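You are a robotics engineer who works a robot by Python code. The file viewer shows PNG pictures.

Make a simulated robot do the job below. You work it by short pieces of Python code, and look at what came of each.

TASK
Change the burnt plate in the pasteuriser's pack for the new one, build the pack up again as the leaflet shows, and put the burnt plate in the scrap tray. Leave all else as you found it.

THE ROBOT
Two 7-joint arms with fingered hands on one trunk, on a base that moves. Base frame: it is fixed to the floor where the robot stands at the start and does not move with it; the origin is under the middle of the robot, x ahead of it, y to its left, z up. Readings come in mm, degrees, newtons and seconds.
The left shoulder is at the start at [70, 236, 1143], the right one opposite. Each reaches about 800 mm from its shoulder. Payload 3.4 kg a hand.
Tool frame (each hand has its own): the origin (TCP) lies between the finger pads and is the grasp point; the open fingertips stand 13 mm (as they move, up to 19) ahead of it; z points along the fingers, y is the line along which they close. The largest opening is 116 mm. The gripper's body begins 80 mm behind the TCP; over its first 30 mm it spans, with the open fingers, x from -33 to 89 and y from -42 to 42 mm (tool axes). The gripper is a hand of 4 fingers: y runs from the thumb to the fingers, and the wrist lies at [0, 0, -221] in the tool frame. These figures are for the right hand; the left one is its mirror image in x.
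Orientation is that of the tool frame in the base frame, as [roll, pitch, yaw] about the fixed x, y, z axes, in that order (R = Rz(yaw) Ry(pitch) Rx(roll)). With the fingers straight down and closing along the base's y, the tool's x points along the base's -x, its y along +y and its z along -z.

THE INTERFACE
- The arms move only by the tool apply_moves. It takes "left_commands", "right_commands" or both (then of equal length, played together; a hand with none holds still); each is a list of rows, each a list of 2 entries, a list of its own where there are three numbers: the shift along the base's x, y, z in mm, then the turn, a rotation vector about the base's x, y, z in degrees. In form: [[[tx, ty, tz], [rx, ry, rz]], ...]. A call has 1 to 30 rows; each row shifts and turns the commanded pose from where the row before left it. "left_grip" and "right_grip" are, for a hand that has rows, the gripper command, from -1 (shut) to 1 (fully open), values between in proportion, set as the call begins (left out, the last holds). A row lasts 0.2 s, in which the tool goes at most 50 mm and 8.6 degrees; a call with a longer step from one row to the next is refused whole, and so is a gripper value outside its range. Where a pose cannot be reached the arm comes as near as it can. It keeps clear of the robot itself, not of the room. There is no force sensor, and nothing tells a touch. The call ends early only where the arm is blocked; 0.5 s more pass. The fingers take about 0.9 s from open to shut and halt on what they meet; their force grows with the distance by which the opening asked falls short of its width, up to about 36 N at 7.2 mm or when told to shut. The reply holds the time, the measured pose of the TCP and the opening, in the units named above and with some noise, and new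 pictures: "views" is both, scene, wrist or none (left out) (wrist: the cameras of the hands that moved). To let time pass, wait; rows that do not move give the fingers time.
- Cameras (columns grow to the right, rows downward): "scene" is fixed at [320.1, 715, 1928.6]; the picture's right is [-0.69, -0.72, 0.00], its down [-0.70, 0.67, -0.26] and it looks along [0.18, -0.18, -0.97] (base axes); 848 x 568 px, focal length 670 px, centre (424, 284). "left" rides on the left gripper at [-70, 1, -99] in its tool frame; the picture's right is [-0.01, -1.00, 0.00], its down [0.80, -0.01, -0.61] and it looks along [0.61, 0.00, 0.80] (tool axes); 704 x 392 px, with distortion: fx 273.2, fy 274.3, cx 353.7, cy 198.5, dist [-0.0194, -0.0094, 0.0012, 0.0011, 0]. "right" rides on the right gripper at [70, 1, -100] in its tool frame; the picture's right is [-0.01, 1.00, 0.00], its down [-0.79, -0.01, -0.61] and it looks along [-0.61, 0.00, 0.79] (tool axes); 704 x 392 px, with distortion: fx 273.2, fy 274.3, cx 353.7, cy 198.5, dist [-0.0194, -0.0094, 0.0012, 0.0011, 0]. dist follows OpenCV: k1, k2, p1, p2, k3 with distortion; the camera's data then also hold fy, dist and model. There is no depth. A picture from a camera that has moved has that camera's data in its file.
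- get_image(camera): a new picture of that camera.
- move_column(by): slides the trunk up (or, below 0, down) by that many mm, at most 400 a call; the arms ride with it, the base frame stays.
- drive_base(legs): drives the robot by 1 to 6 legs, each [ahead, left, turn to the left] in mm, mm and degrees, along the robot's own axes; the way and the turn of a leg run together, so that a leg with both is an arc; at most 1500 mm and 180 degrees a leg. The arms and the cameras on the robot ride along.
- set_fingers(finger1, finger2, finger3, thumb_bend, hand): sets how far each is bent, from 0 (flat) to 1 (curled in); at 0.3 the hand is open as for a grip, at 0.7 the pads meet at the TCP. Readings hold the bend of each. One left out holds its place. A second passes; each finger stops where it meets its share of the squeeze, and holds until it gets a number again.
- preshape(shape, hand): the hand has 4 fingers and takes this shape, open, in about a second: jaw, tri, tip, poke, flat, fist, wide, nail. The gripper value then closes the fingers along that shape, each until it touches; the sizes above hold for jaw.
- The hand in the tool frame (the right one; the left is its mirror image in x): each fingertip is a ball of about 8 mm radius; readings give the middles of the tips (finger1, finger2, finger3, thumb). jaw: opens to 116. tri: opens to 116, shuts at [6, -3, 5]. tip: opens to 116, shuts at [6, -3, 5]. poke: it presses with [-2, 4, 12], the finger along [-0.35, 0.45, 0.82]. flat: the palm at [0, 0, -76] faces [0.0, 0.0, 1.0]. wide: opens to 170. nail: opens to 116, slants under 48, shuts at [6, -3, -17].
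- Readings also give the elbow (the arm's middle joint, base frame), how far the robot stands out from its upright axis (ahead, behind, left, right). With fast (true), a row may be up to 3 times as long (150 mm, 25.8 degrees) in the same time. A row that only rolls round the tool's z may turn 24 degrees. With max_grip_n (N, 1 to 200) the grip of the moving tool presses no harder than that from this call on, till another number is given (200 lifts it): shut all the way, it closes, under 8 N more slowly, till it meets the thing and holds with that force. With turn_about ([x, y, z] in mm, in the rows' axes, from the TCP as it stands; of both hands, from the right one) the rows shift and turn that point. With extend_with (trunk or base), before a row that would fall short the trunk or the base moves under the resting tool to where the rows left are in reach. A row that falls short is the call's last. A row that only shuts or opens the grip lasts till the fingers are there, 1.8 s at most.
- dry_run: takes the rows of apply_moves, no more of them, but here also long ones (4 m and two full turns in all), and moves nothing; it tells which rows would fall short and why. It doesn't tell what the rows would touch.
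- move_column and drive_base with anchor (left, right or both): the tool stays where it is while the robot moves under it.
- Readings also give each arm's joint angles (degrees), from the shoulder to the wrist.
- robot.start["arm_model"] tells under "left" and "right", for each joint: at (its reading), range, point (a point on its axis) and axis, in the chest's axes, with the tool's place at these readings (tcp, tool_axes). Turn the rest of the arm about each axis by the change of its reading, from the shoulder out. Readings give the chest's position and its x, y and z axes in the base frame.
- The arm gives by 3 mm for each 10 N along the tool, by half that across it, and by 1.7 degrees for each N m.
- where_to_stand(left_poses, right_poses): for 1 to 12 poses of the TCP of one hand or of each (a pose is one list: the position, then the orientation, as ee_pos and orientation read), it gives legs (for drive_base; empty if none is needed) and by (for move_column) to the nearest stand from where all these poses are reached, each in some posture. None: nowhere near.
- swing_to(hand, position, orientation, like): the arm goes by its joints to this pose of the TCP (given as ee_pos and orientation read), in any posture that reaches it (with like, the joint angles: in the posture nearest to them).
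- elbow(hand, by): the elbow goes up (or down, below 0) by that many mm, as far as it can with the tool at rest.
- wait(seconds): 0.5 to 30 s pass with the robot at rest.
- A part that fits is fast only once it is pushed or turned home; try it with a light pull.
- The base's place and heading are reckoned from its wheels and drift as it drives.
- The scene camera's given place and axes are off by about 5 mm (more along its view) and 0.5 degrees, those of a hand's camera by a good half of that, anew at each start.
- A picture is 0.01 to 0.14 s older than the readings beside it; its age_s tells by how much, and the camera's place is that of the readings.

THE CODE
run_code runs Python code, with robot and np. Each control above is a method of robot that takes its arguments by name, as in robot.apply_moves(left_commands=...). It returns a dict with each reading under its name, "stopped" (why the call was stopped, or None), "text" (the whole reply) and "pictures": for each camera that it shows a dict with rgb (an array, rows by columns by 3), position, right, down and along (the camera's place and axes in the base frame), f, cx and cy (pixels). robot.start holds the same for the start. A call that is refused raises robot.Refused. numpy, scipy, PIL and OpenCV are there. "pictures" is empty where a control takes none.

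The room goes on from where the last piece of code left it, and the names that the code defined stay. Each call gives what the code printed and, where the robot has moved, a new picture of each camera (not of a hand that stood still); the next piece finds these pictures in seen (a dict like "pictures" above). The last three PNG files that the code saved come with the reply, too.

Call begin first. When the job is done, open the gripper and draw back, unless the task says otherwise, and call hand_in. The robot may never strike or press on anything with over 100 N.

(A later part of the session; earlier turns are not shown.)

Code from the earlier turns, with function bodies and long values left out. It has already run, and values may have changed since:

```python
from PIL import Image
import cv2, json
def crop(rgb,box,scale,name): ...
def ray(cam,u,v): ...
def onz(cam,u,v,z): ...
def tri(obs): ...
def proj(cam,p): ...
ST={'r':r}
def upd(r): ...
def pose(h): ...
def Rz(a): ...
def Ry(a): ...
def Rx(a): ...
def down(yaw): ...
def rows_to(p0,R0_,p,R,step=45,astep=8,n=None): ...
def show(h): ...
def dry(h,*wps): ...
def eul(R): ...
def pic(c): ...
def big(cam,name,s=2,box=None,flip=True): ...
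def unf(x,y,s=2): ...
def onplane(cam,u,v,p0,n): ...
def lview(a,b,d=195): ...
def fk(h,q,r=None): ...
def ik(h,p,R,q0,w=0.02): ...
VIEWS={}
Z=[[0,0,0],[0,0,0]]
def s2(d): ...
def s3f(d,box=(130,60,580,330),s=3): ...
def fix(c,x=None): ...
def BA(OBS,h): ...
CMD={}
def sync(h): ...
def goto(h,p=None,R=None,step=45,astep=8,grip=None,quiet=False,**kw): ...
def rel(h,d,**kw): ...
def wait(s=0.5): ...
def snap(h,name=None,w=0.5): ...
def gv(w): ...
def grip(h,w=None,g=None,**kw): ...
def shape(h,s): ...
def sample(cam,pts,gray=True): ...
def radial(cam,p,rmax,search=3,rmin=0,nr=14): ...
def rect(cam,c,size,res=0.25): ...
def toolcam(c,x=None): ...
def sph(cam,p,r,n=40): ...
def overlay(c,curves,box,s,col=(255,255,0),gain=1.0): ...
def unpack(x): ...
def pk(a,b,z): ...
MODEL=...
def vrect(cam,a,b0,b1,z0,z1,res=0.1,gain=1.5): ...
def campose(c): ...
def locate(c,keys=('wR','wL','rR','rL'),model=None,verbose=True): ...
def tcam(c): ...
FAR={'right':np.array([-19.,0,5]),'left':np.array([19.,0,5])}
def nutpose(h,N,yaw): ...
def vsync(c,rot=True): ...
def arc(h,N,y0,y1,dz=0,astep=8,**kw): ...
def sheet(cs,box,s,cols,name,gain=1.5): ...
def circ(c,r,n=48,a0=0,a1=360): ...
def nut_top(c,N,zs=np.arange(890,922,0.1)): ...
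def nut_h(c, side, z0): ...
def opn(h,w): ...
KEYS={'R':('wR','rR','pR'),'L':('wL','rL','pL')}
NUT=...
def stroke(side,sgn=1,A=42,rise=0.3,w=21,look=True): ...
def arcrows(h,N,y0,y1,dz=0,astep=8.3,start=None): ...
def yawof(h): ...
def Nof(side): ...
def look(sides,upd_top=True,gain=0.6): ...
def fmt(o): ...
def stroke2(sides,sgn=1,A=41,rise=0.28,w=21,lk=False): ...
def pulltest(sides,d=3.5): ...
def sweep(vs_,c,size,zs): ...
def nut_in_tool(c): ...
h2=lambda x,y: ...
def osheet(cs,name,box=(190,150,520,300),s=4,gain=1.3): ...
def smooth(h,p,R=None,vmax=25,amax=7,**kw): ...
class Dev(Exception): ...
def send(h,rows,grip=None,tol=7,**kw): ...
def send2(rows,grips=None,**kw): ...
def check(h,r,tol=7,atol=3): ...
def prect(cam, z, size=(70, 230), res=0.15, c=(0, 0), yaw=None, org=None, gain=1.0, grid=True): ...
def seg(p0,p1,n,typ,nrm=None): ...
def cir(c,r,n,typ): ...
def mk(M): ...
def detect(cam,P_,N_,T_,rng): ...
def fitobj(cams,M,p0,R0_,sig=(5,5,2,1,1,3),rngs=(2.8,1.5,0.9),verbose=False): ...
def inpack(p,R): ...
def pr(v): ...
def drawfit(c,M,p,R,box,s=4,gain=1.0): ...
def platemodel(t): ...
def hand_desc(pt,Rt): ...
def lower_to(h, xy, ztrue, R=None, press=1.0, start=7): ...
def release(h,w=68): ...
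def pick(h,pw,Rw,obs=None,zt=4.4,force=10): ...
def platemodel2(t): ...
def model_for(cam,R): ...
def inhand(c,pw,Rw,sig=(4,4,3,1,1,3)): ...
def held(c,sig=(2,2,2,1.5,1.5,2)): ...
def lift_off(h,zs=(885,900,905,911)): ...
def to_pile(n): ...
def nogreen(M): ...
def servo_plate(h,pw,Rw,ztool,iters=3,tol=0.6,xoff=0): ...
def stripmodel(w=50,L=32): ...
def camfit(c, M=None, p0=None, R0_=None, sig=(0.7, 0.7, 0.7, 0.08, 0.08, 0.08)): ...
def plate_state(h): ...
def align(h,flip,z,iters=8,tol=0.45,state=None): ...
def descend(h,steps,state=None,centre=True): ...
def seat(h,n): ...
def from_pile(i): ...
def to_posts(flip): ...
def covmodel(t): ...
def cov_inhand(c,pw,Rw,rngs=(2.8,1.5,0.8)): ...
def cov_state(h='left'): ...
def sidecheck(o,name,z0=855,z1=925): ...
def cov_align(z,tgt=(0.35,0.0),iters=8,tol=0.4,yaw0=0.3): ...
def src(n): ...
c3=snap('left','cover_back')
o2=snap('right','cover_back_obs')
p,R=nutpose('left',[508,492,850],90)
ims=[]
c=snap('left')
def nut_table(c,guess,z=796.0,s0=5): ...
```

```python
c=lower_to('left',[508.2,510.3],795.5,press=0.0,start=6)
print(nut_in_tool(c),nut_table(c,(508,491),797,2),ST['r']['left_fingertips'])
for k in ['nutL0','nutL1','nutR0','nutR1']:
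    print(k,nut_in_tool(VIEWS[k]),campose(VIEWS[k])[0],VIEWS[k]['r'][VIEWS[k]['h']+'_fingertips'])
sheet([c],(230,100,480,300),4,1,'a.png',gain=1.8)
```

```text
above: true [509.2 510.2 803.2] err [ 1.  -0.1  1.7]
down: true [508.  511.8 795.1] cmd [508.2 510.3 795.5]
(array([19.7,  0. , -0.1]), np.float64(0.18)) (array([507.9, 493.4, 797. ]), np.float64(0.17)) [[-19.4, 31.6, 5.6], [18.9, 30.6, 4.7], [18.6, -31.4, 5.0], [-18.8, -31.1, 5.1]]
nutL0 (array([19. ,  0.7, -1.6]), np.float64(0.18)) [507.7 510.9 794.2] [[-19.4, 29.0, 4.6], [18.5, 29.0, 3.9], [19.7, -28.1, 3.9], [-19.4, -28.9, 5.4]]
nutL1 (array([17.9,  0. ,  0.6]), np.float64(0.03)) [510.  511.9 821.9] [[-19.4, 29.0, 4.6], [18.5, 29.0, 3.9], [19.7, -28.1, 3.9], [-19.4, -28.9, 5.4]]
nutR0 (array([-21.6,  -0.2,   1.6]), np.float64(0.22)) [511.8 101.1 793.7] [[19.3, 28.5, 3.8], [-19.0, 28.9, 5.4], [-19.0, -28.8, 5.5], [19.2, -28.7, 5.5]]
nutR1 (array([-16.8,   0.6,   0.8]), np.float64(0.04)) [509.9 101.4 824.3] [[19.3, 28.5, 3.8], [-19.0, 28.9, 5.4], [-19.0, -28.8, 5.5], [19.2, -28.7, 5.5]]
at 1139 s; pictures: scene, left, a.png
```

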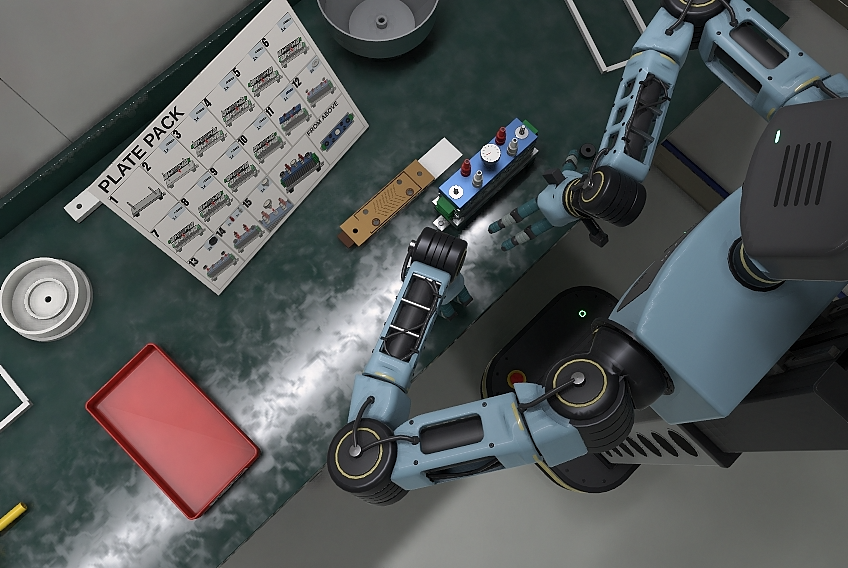

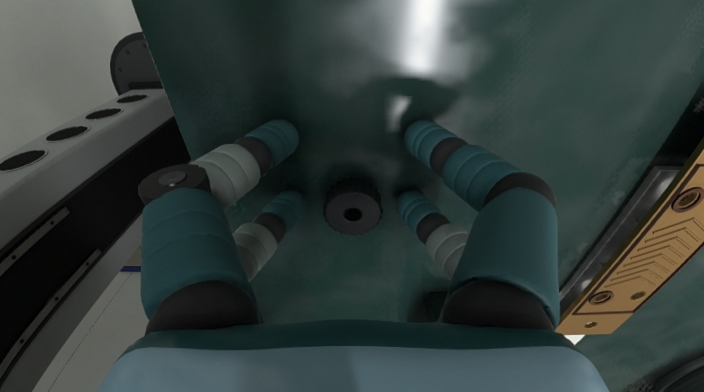

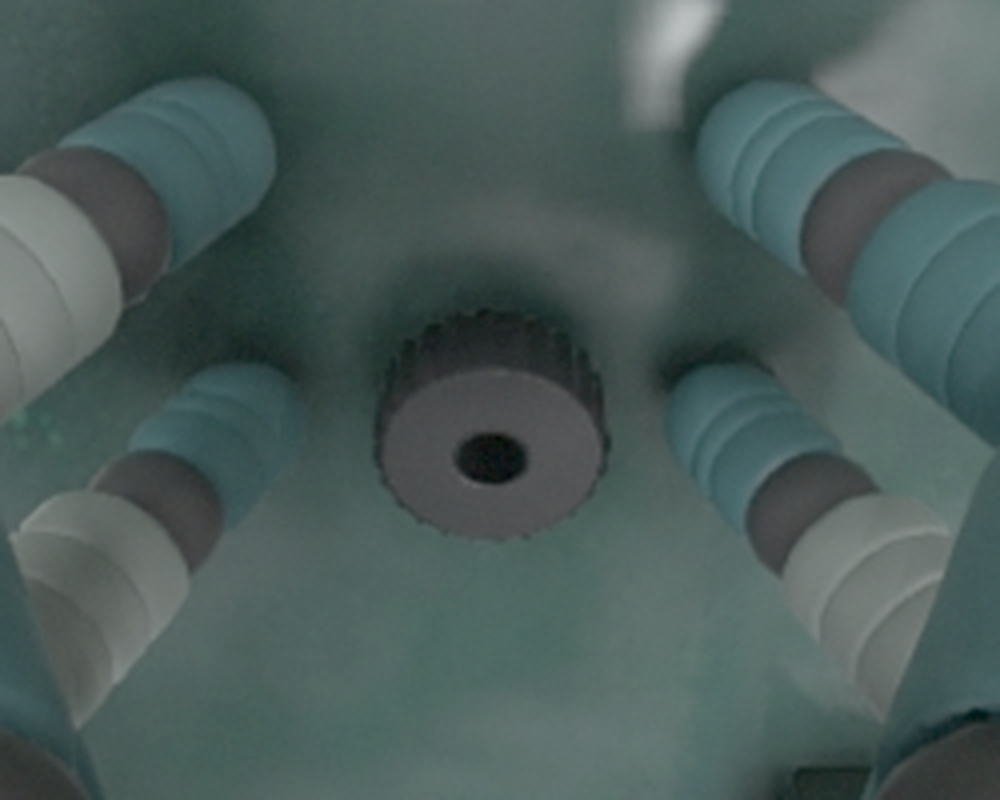

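```python
send('left',[Z],gv(36),max_grip_n=200);grip('left',21);wait(0.5)
c1=snap('left');print(nut_in_tool(c1),ST['r']['left_fingertips'])
rel('left',[0,0,10],step=3,quiet=True)
c2=snap('left');print(nut_in_tool(c2),ST['r']['left_fingertips'])
sheet([c1,c2],(280,150,430,260),4,2,'a.png',gain=1.8)
```

```text
left w 22.6 tips [[-19.0, 17.4, 3.9], [19.0, 21.0, 5.2], [19.0, -21.2, 4.8], [-17.8, -19.2, 4.1]] bend [0.63, 0.61, 0.61, 0.62] pos [507.0, 510.5, 795.7]
(array([17.6,  0. , -2.6]), np.float64(0.19)) [[-19.0, 17.4, 3.9], [19.0, 19.8, 5.5], [19.0, -21.2, 4.8], [-17.8, -19.2, 4.1]]
(array([18.5,  0.2, -1.1]), np.float64(0.21)) [[-19.0, 17.4, 3.9], [19.0, 19.8, 5.5], [19.1, -19.8, 4.7], [-17.8, -19.2, 4.1]]
at 1144 s; pictures: scene, left, a.png
```

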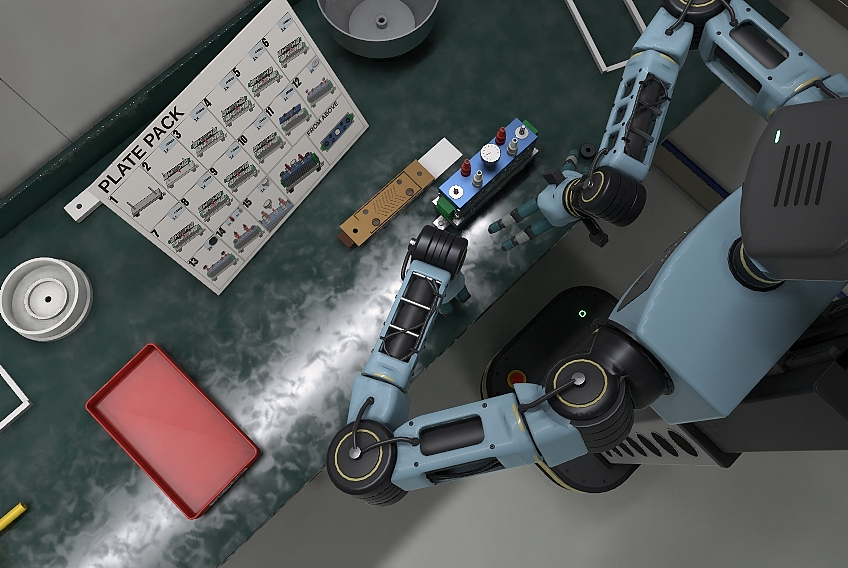

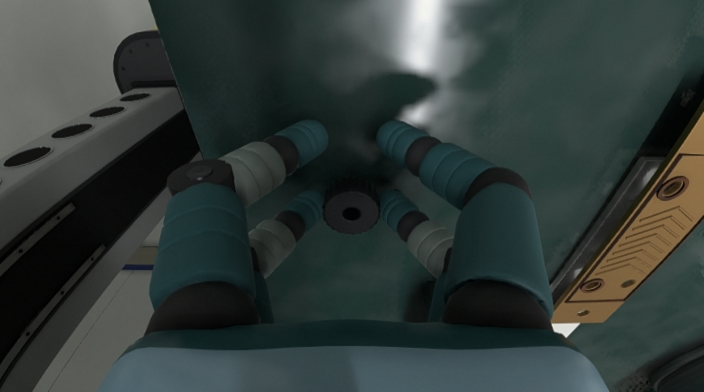

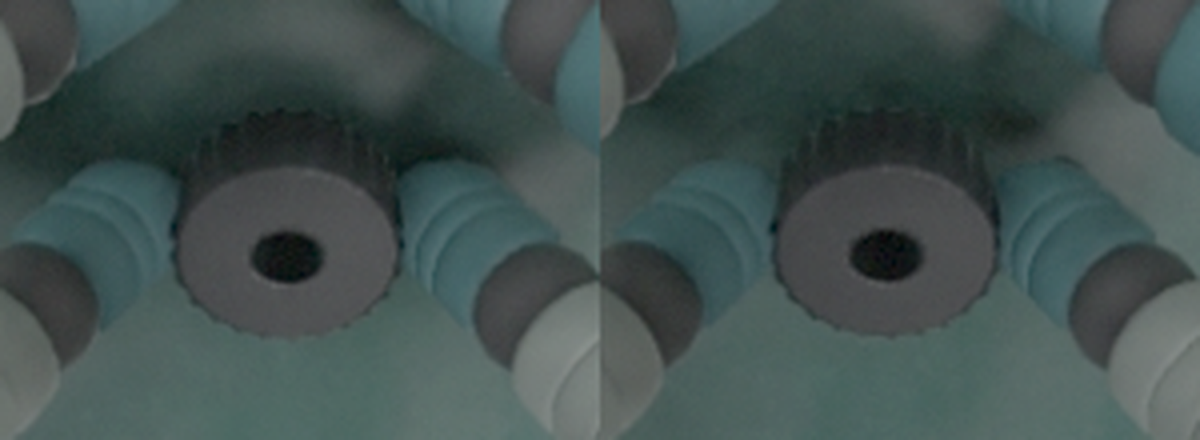

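```python
smooth('left',[508,511,860],vmax=25)
smooth('left',[560,490,945],vmax=30)
P=NUT['L']['P'];print(P,MODEL['pL'],MODEL['pR'],MODEL['wL'],MODEL['rL'])
smooth('left',[P[0],P[1]+18.7,945],vmax=25)
smooth('left',[P[0],P[1]+18.7,932],vmax=10)
c=snap('left');o=snap('right')
p,R=locate(c,KEYS['L']);nt,sc=nut_in_tool(c);print(nt,sc,'nut top world',p+R.apply(nt))
sheet([c],(260,150,450,290),6,1,'a.png',gain=1.5)
def sidev(o,side,z0=870,z1=945,res=0.08):
    cf=fix(o);b=80 if side=='L' else -80;im=vrect(cf,0,b+28,b-28,z0,z1,res,1.4);x=int(28/res);cv2.line(im,(x,0),(x,im.shape[0]),(255,0,255),1);return im
Image.fromarray(sidev(o,'L')).save('b.png')
```

```text
[598.6 382.7] [598.6 382.7 898.7] [599.8 222.7 898.7] [584.9 344.6 918.3] [612.9 344.8 918.3]
loc ['wL', 'rL'] corr [-0.9  0.9 -1. ] tcp [599.1 401.5 930.8] cmd [598.6 401.4 932. ] read [597.6 400.7 932.6] rot err [-0.35, 0.05, 0.05] res 1.0
[21.2  0.5  1.6] 0.18 nut top world [598.6 380.3 929.4]
at 1151 s; pictures: scene, left, a.png, b.png
```

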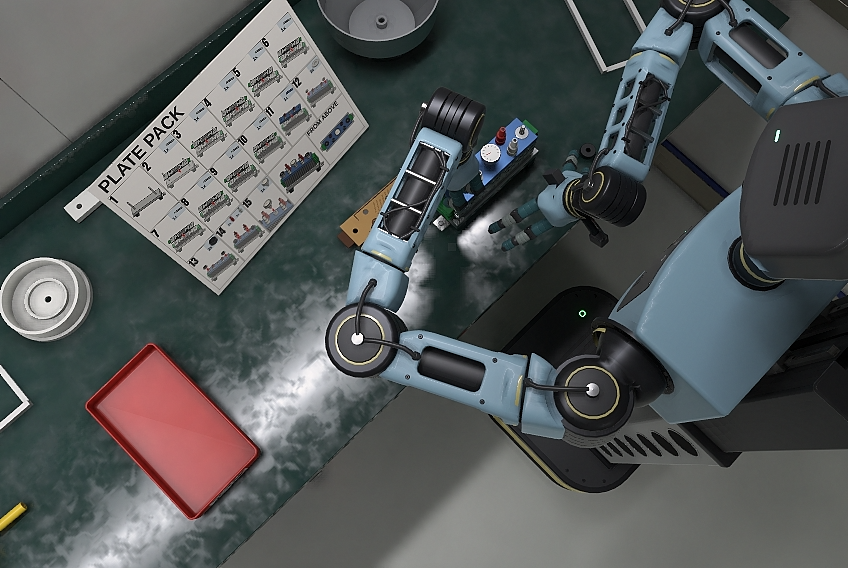

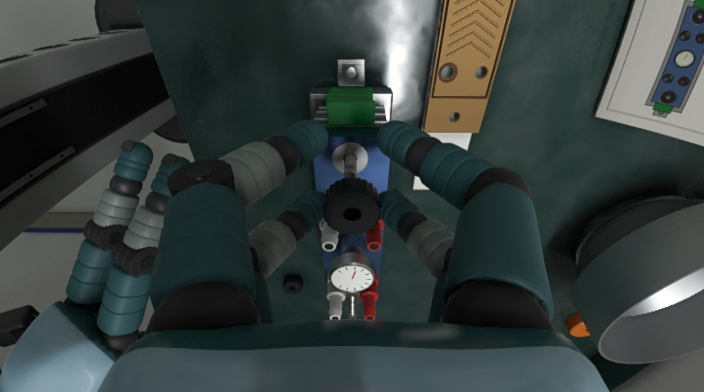

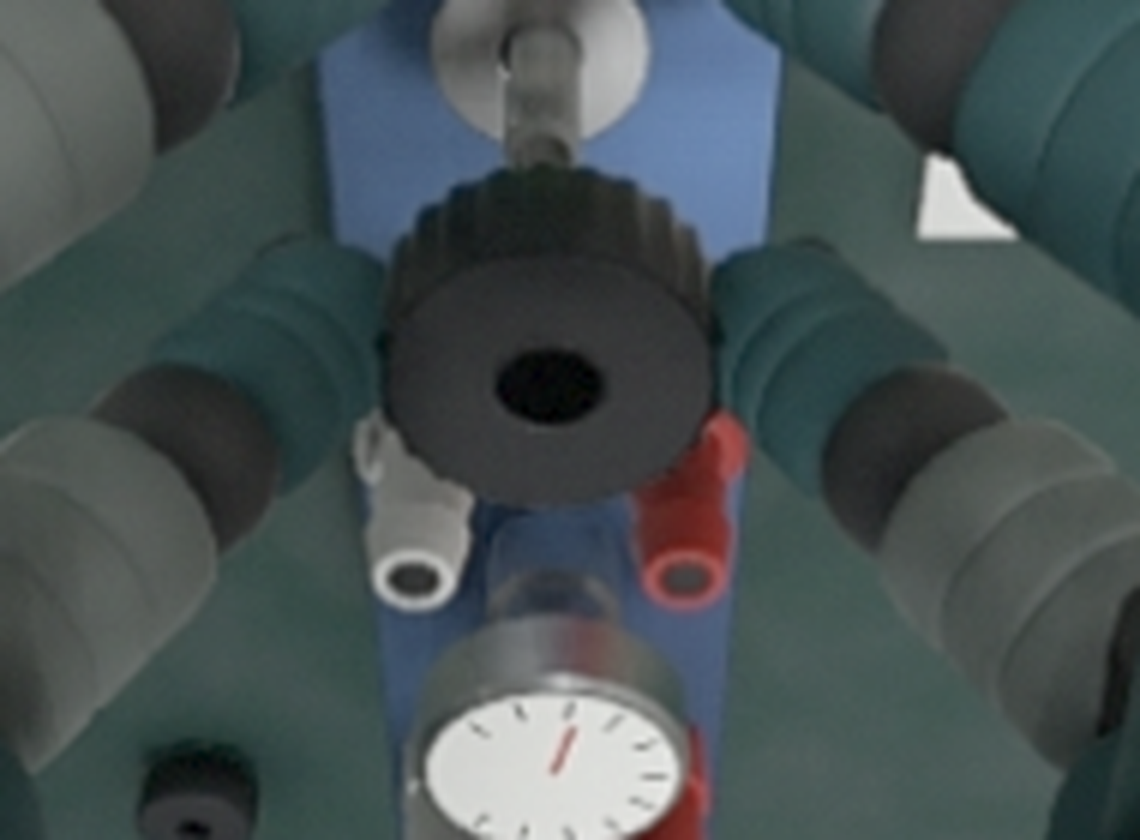

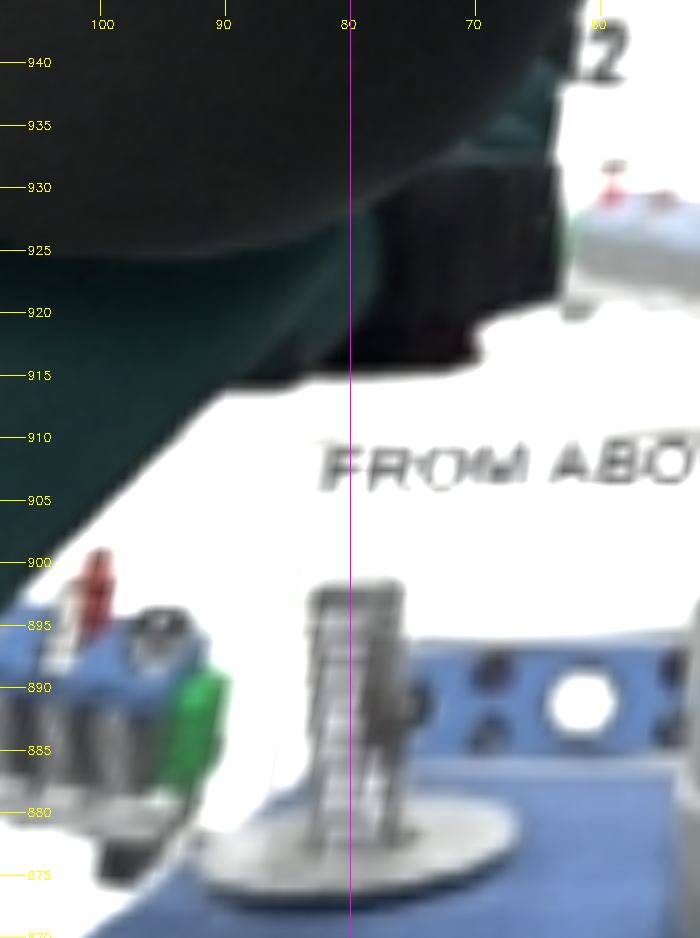

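```python
rel('left',[0,0,-13],step=3,quiet=True)
c=snap('left');o=snap('right')
def nut_in_tool2(c,zt):
    tc=toolcam(c);h=c['h'];best=np.array([FAR[h][0],0,zt]);base=circ([0,0,0],1,90)
    for s,n in ((3,25),(0.3,7)):
        g=np.linspace(-s,s,n);C=np.array([best+[a,b,0] for a in g for b in g])
        a=sample(tc,C[:,None]+base*4.0);b=sample(tc,C[:,None]+base*5.2);d=(b-a).sum(-1)/(a.sum(-1)+b.sum(-1)+20)
        sc=np.minimum(d,0.6).mean(1);best=C[np.argmax(sc)]
    return best,round(sc.max(),2)
p,R=locate(c,('wL','rL','wR','rR'));nt,sc=nut_in_tool2(c,-1.0);print(nt,sc,'nut top world',p+R.apply(nt))
sheet([c],(260,150,450,290),6,1,'a.png',gain=1.5)
Image.fromarray(sidev(o,'L',870,930,0.06)).save('b.png')
```

```text
loc ['wL', 'rL'] corr [ 0.7 -0.6  0. ] tcp [598.5 401.4 918.5] cmd [598.6 401.4 919. ] read [597.5 401.8 919.3] rot err [-0.25, 0.15, -0.06] res 0.7
[18.6  0.  -1. ] 0.48 nut top world [598.5 382.8 919.6]
at 1154 s; pictures: scene, left, a.png, b.png
```

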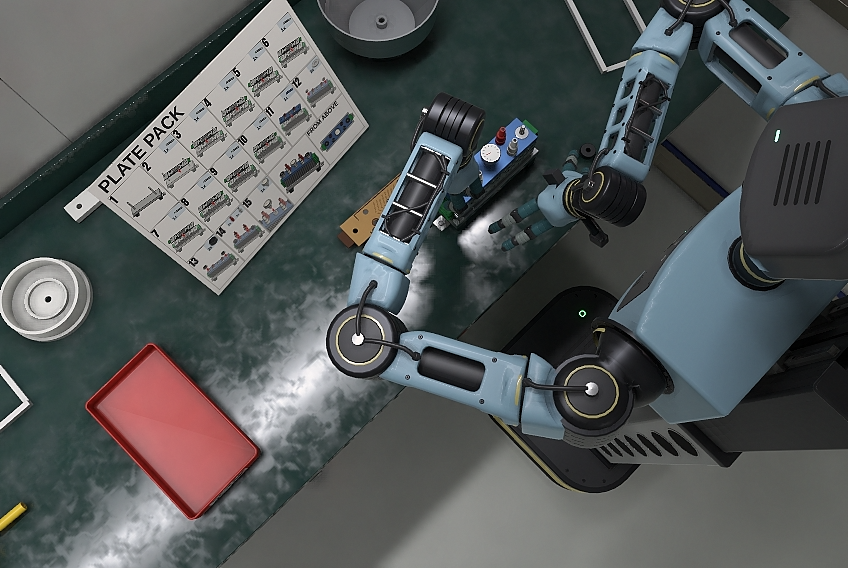

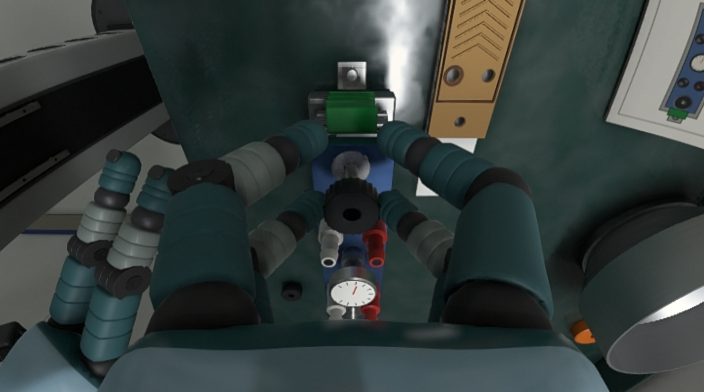

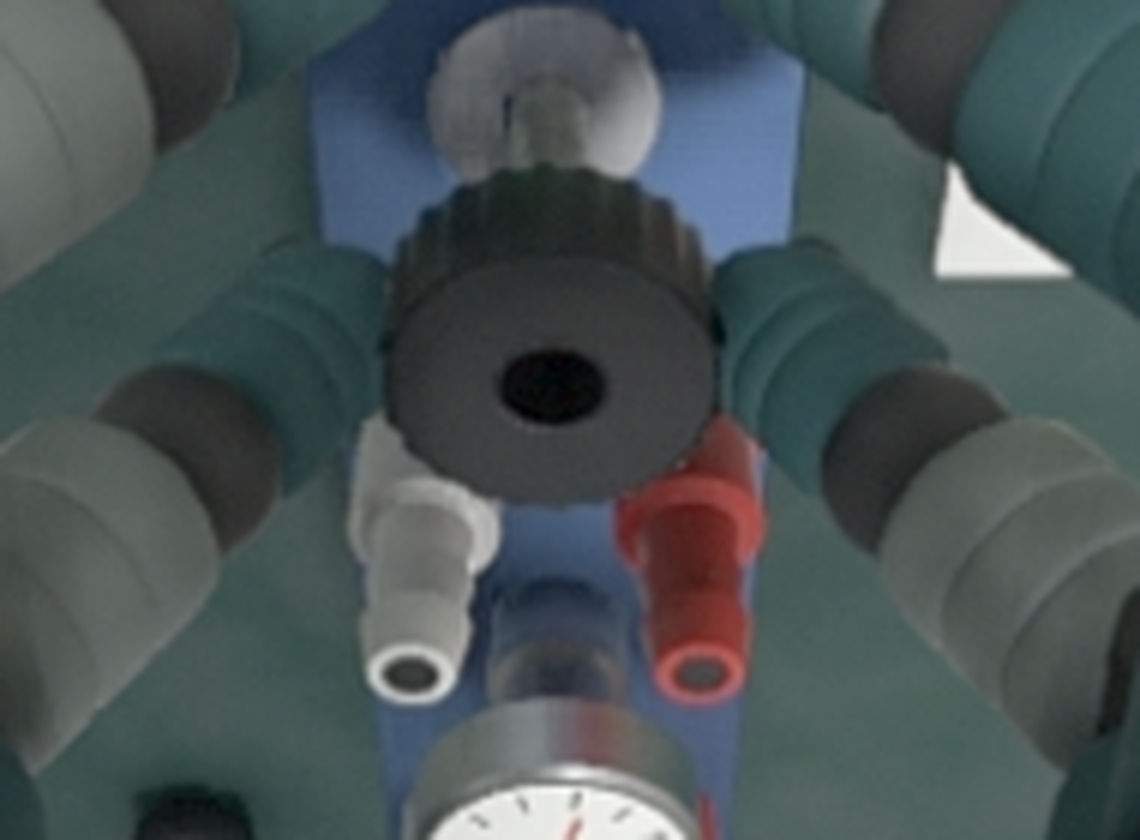

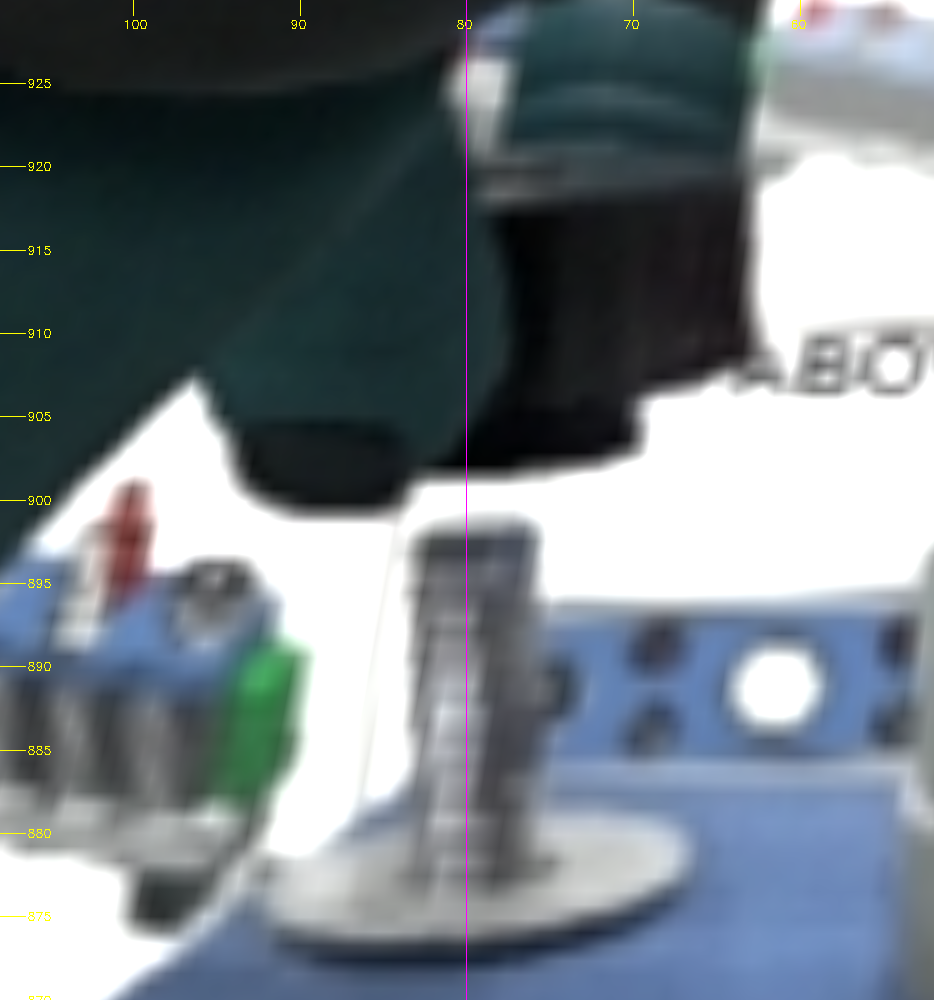

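```python
def nut_step(side,dz,obs=None,zt=-1.0,fixxy=0.0):
    h=NUT[side]['h'];rel(h,[0,0,-dz],step=1.5,quiet=True)
    c=snap(h);p,R=locate(c,KEYS[side][:2],verbose=False);nt,sc=nut_in_tool2(c,zt);w=p+R.apply(nt)
    print('cmd',CMD[h][0],'true',p,'in tool',nt,sc,'nut top',w,'off',w[:2]-NUT[side]['P'])
    return c,w,p,nt
cs=[]
for dz in (3,3,3):
    c,w,p,nt=nut_step('L',dz);cs.append(c)
    if p[2]-CMD['left'][0][2]>2 or abs(nt[0]-18.6)>0.9: print('stop');break
o=snap('right')
sheet(cs,(290,160,420,270),3.5,3,'a.png',gain=1.5)
Image.fromarray(sidev(o,'L',870,930,0.06)).save('b.png')
```

```text
cmd [598.6 401.4 916. ] true [598.9 402.2 915.7] in tool [18.8  0.1 -1. ] 0.46 nut top [598.8 383.4 916.8] off [0.2 0.7]
cmd [598.6 401.4 913. ] true [599.1 401.5 913.5] in tool [19.1  0.1 -1. ] 0.37 nut top [598.9 382.5 914.6] off [ 0.3 -0.2]
cmd [598.6 401.4 910. ] true [598.6 401.  908.8] in tool [20.   0.2 -1. ] 0.33 nut top [598.3 381.  909.9] off [-0.3 -1.7]
stop
at 1159 s; pictures: scene, left, a.png, b.png
```

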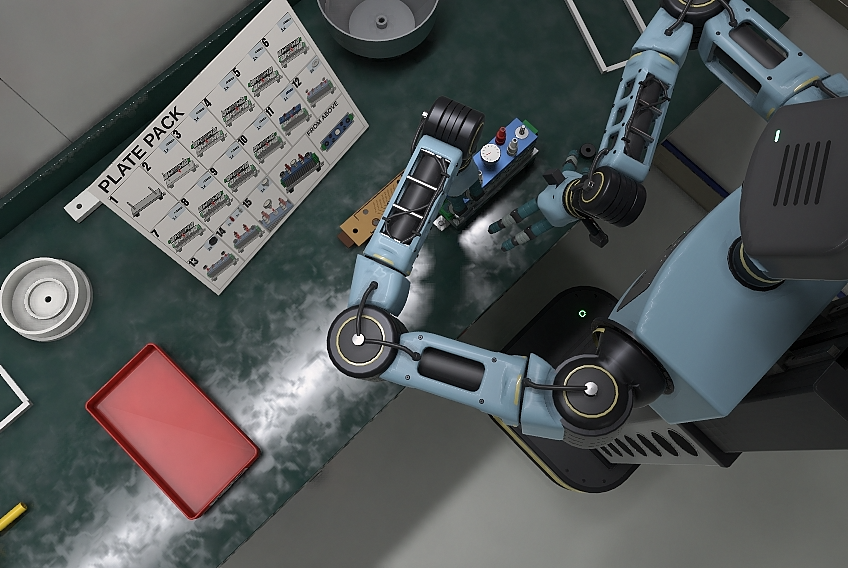

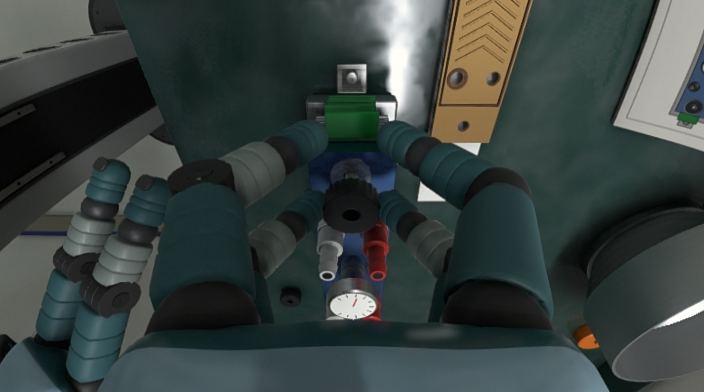

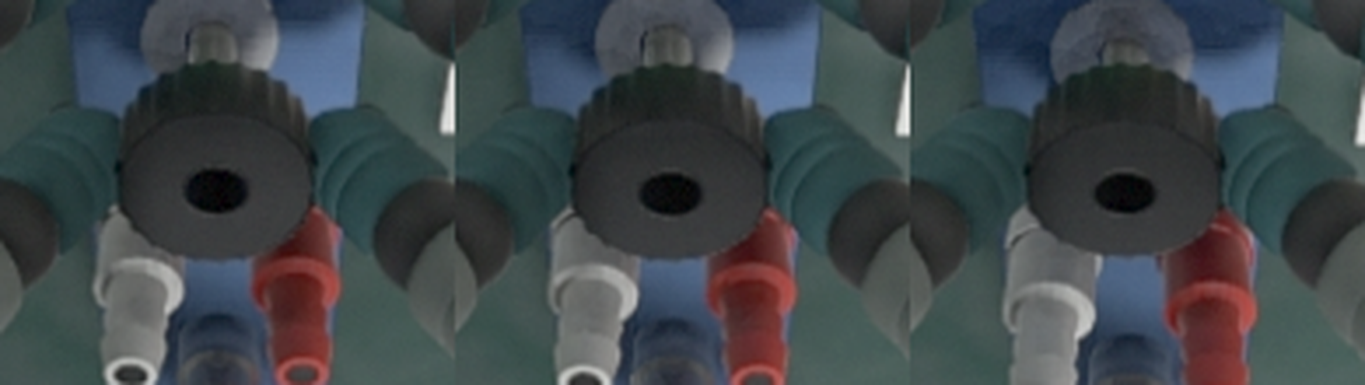

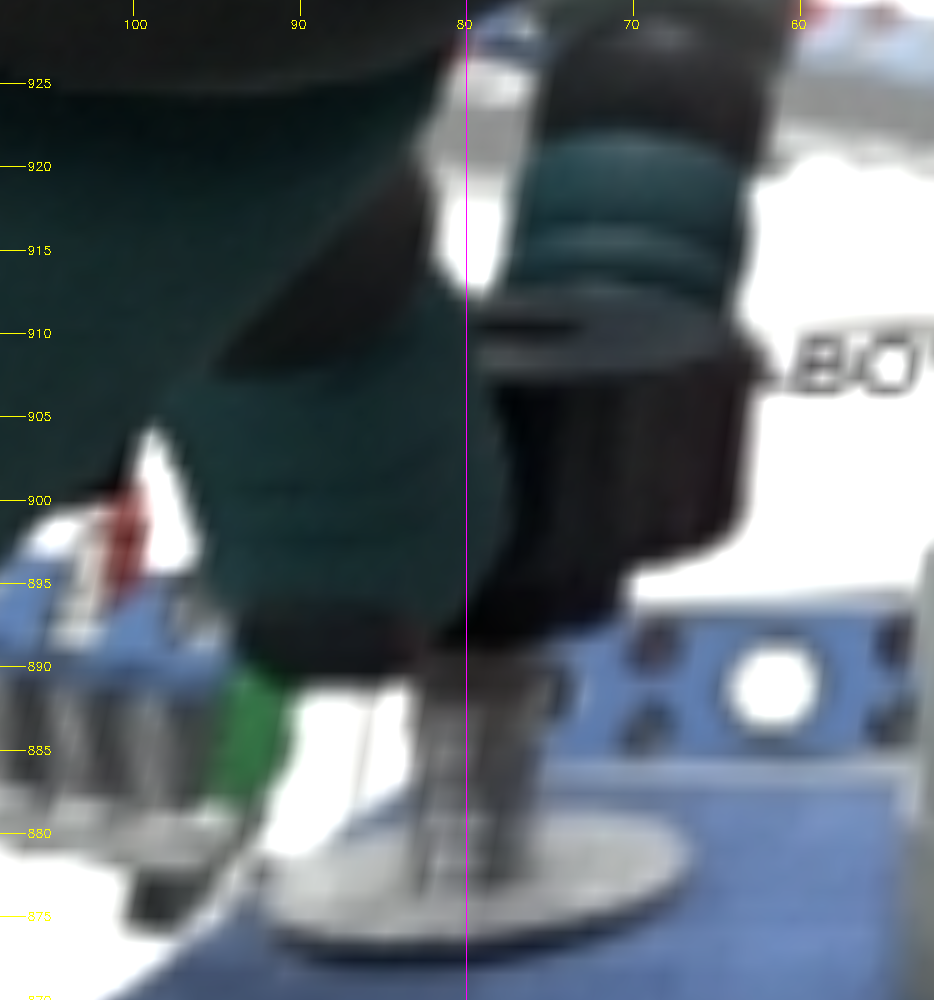

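```python
rel('left',[0,0.7,0],step=1,quiet=True)
cs=[]
for dz in (0.01,2,2):
    c,w,p,nt=nut_step('L',dz);cs.append(c)
    if p[2]-CMD['left'][0][2]>2 or abs(nt[0]-18.6)>2.0: print('stop');break
o=snap('right')
sheet(cs,(290,160,420,270),3.5,3,'a.png',gain=1.5)
Image.fromarray(sidev(o,'L',870,930,0.06)).save('b.png')
```

```text
cmd [598.6 402.1 910. ] true [599.1 401.7 909.2] in tool [18.8  0.3 -1. ] 0.38 nut top [598.7 383.  910.3] off [0.1 0.3]
cmd [598.6 402.1 908. ] true [598.8 402.2 907.6] in tool [18.8  0.2 -1. ] 0.46 nut top [598.5 383.5 908.7] off [-0.1  0.8]
cmd [598.6 402.1 906. ] true [598.8 402.1 905. ] in tool [18.8  0.2 -1. ] 0.43 nut top [598.6 383.3 906.1] off [-0.   0.6]
at 1164 s; pictures: scene, left, a.png, b.png
```

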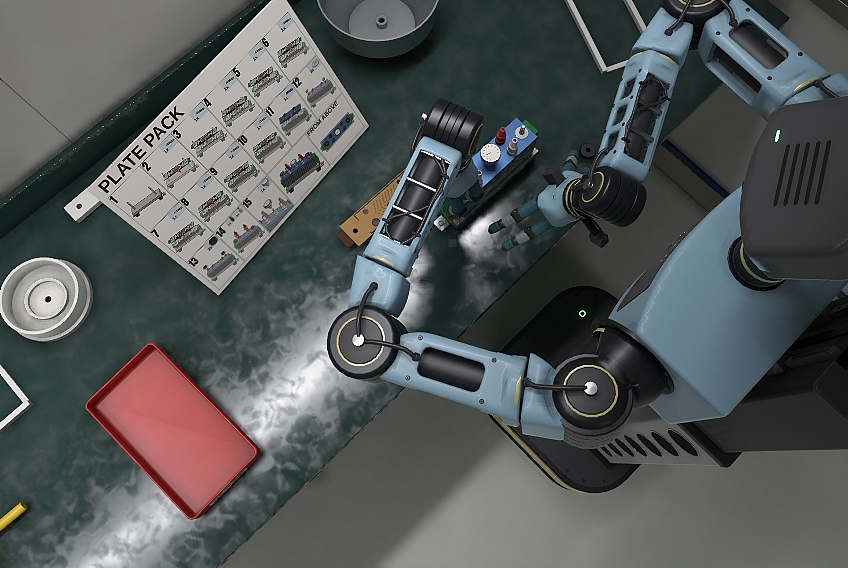

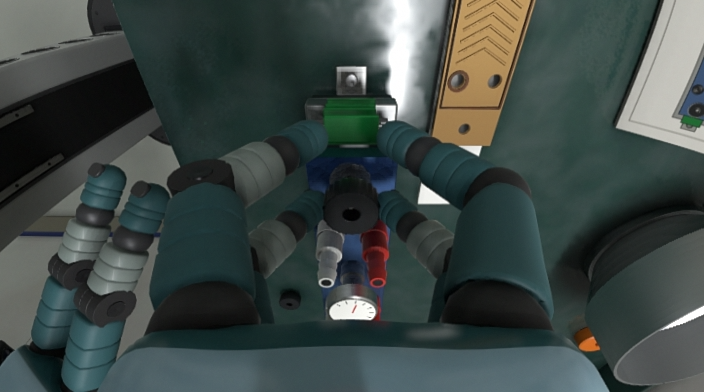

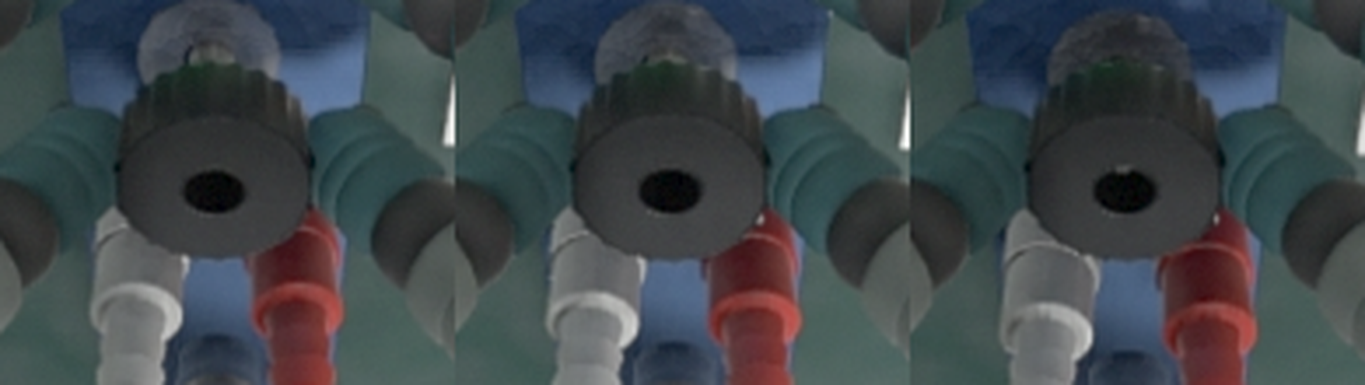

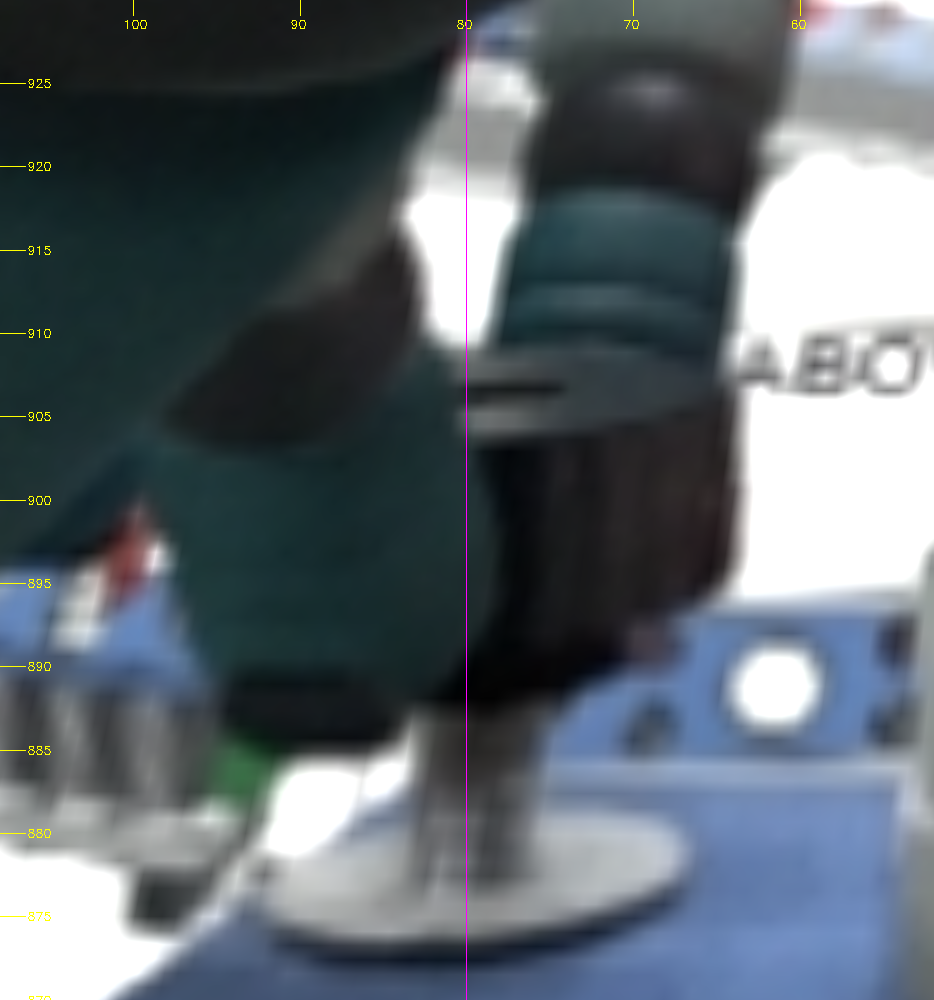

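```python
rel('left',[0,-0.2,0],step=1,quiet=True)
cs=[]
for dz in (3,3,2,1.5):
    c,w,p,nt=nut_step('L',dz);cs.append(c)
    if p[2]-CMD['left'][0][2]>2 or abs(nt[0]-18.6)>2.0: print('stop');break
o=snap('right')
print(nut_h(c,'L',897.5))
sheet(cs,(290,160,420,270),2.7,4,'a.png',gain=1.5)
Image.fromarray(sidev(o,'L',870,930,0.06)).save('b.png')
```

```text
cmd [598.6 401.9 903. ] true [598.9 402.3 902.7] in tool [18.1  0.4 -1. ] 0.31 nut top [598.5 384.2 903.8] off [-0.1  1.5]
cmd [598.6 401.9 900. ] true [598.8 402.6 899.9] in tool [17.8  0.4 -1. ] 0.32 nut top [598.4 384.8 901. ] off [-0.2  2.1]
cmd [598.6 401.9 898. ] true [598.5 401.9 896.9] in tool [18.6  0.2 -1. ] 0.19 nut top [598.3 383.3 898. ] off [-0.3  0.6]
cmd [598.6 401.9 896.5] true [598.6 402.7 897. ] in tool [18.9  0.5 -1. ] 0.21 nut top [598.1 383.8 898.1] off [-0.5  1.1]
(897.2, 0.18)
at 1169 s; pictures: scene, left, a.png, b.png
```

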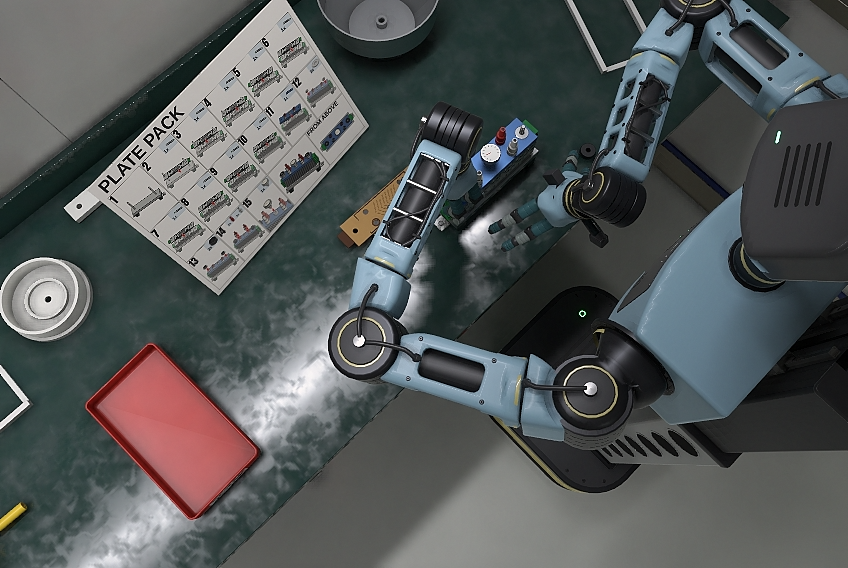

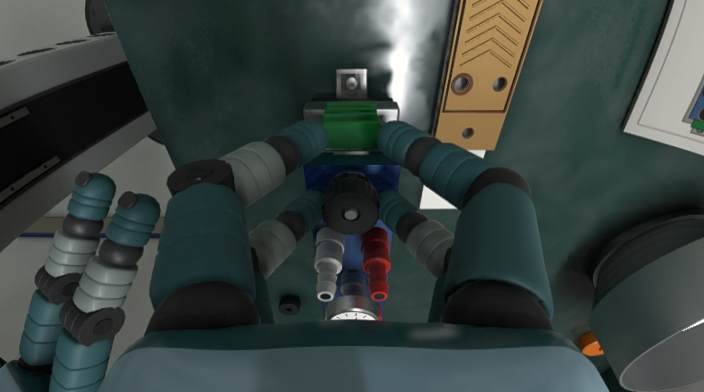

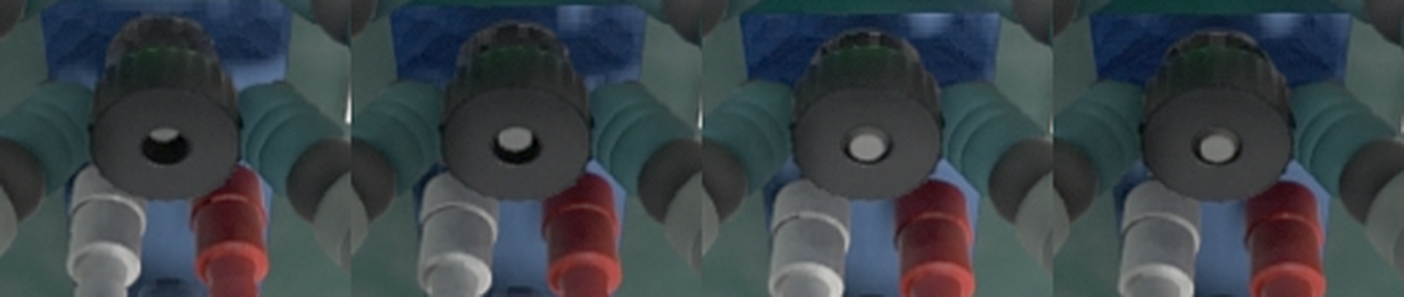

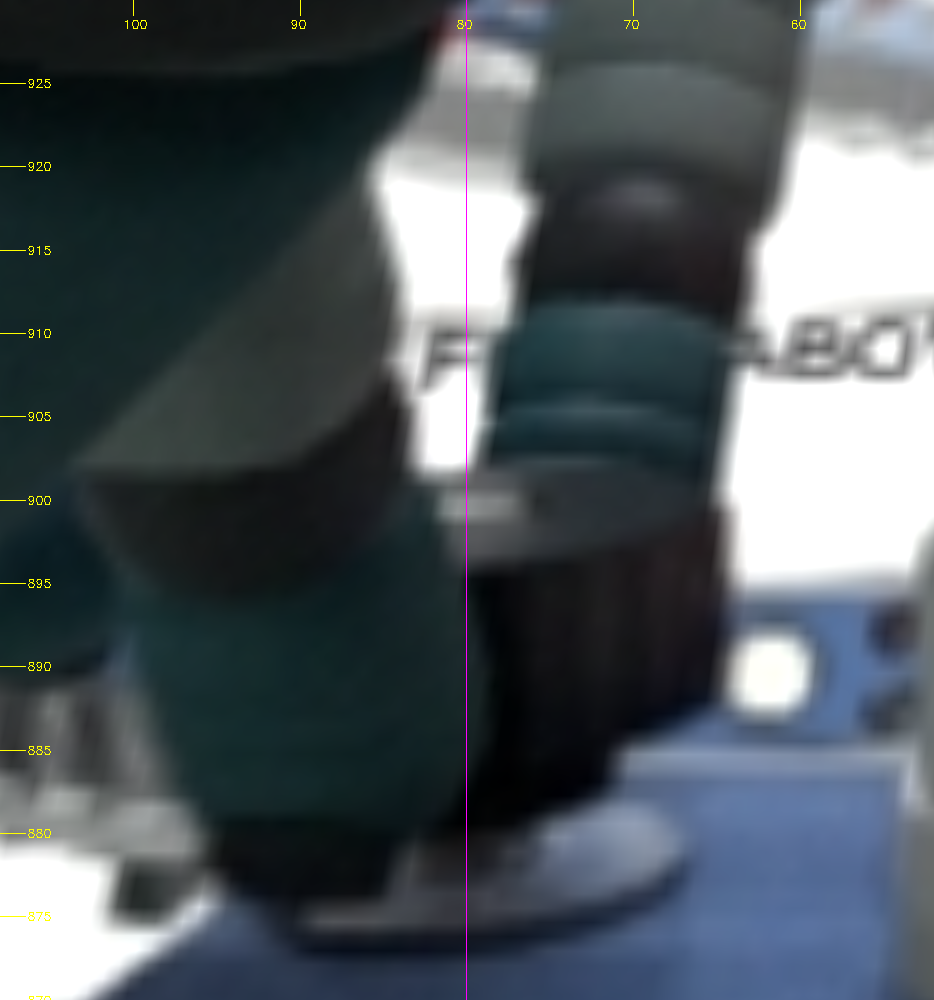

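```python
NUT['L']['top']=897.5;NUT['L']['n']=0;NUT['L']['log']=[]
c=snap('left');p,R=locate(c,KEYS['L'][:2]);e=p-CMD['left'][0];print(e)
CMD['left']=(CMD['left'][0]+np.array([0.2,0.4,0]),CMD['left'][1])
send('left',arcrows('left',Nof('L'),90,49,dz=-0.15))
print(fmt(look('L',upd_top=False,gain=0)))
cs=[NUT['L']['c']]
for i in range(3):
    stroke2('L',sgn=-1,rise=0.22,lk=(i==2))
    if i==2: cs.append(NUT['L']['c'])
print(fmt(look('L',upd_top=False,gain=0)));cs.append(NUT['L']['c'])
sheet(cs,(290,160,420,270),3.5,3,'a.png',gain=1.5)
```

```text
loc ['wL', 'rL'] corr [ 0.2 -0.5 -0.8] tcp [598.7 402.6 896.9] cmd [598.6 401.9 896.5] read [598.2 401.5 898. ] rot err [-0.37, 0.11, -0.05] res 0.8
[0.1 0.7 0.5]
L n=0 top 896.4 sc 0.21 e [0.7 1.5 1.5]
L n=-2 top 896.5 sc 0.15 e [-0.5 -0.3  0.5]
L n=-3 top 896.0 sc 0.20 e [0.2 0.1 0.7]
at 1196 s; pictures: scene, left, a.png
```

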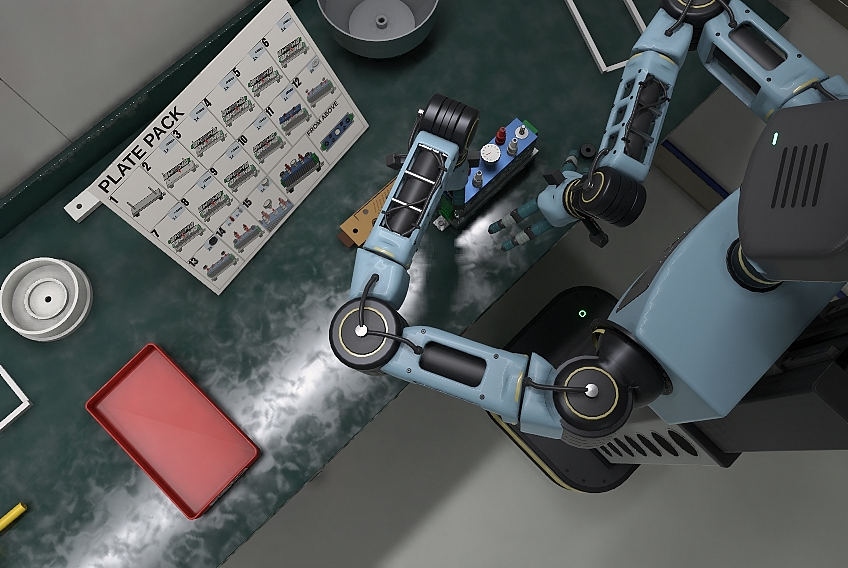

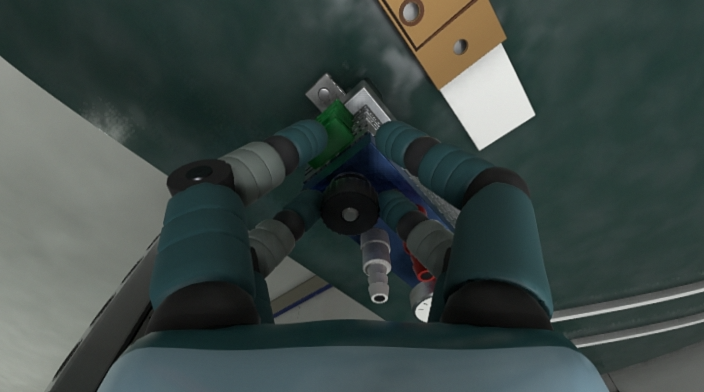

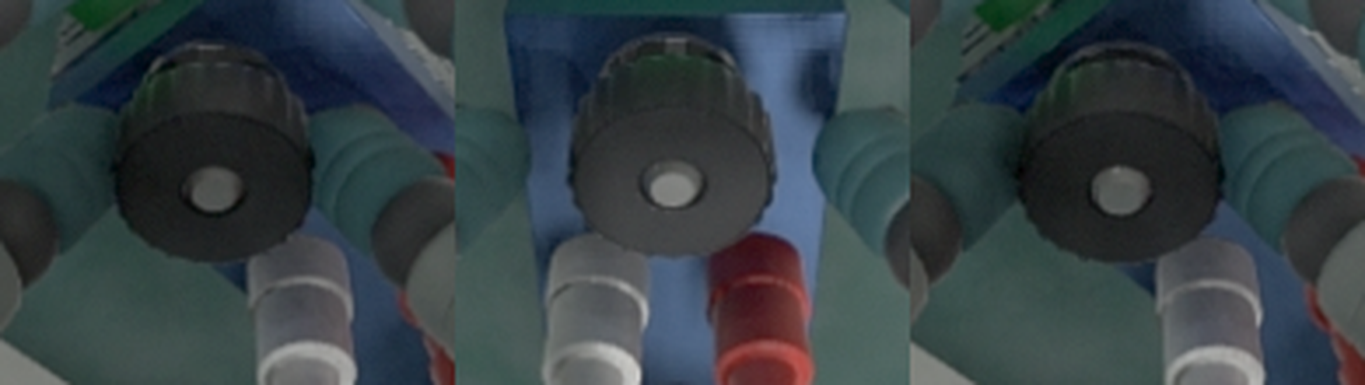

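```python
cs=[]
for i in range(3):
    stroke2('L',sgn=-1,rise=0.25,lk=(i==2))
    if i==2: cs.append(NUT['L']['c'])
print(fmt(look('L',upd_top=False,gain=0)));cs.append(NUT['L']['c'])
print(pulltest('L',3.0));cs.append(NUT['L']['c'])
sheet(cs,(290,160,420,270),3.5,3,'a.png',gain=1.5)
```

```text
L n=-5 top 896.0 sc 0.16 e [ 0.5 -0.7  0.8]
L n=-6 top 895.4 sc 0.20 e [ 0.1 -0.3 -0.4]
  pull: L n=-6 top 895.3 sc 0.20 e [-0.   0.2 -2.6] expected [895.8]
{'L': -0.5}
at 1223 s; pictures: scene, a.png
```

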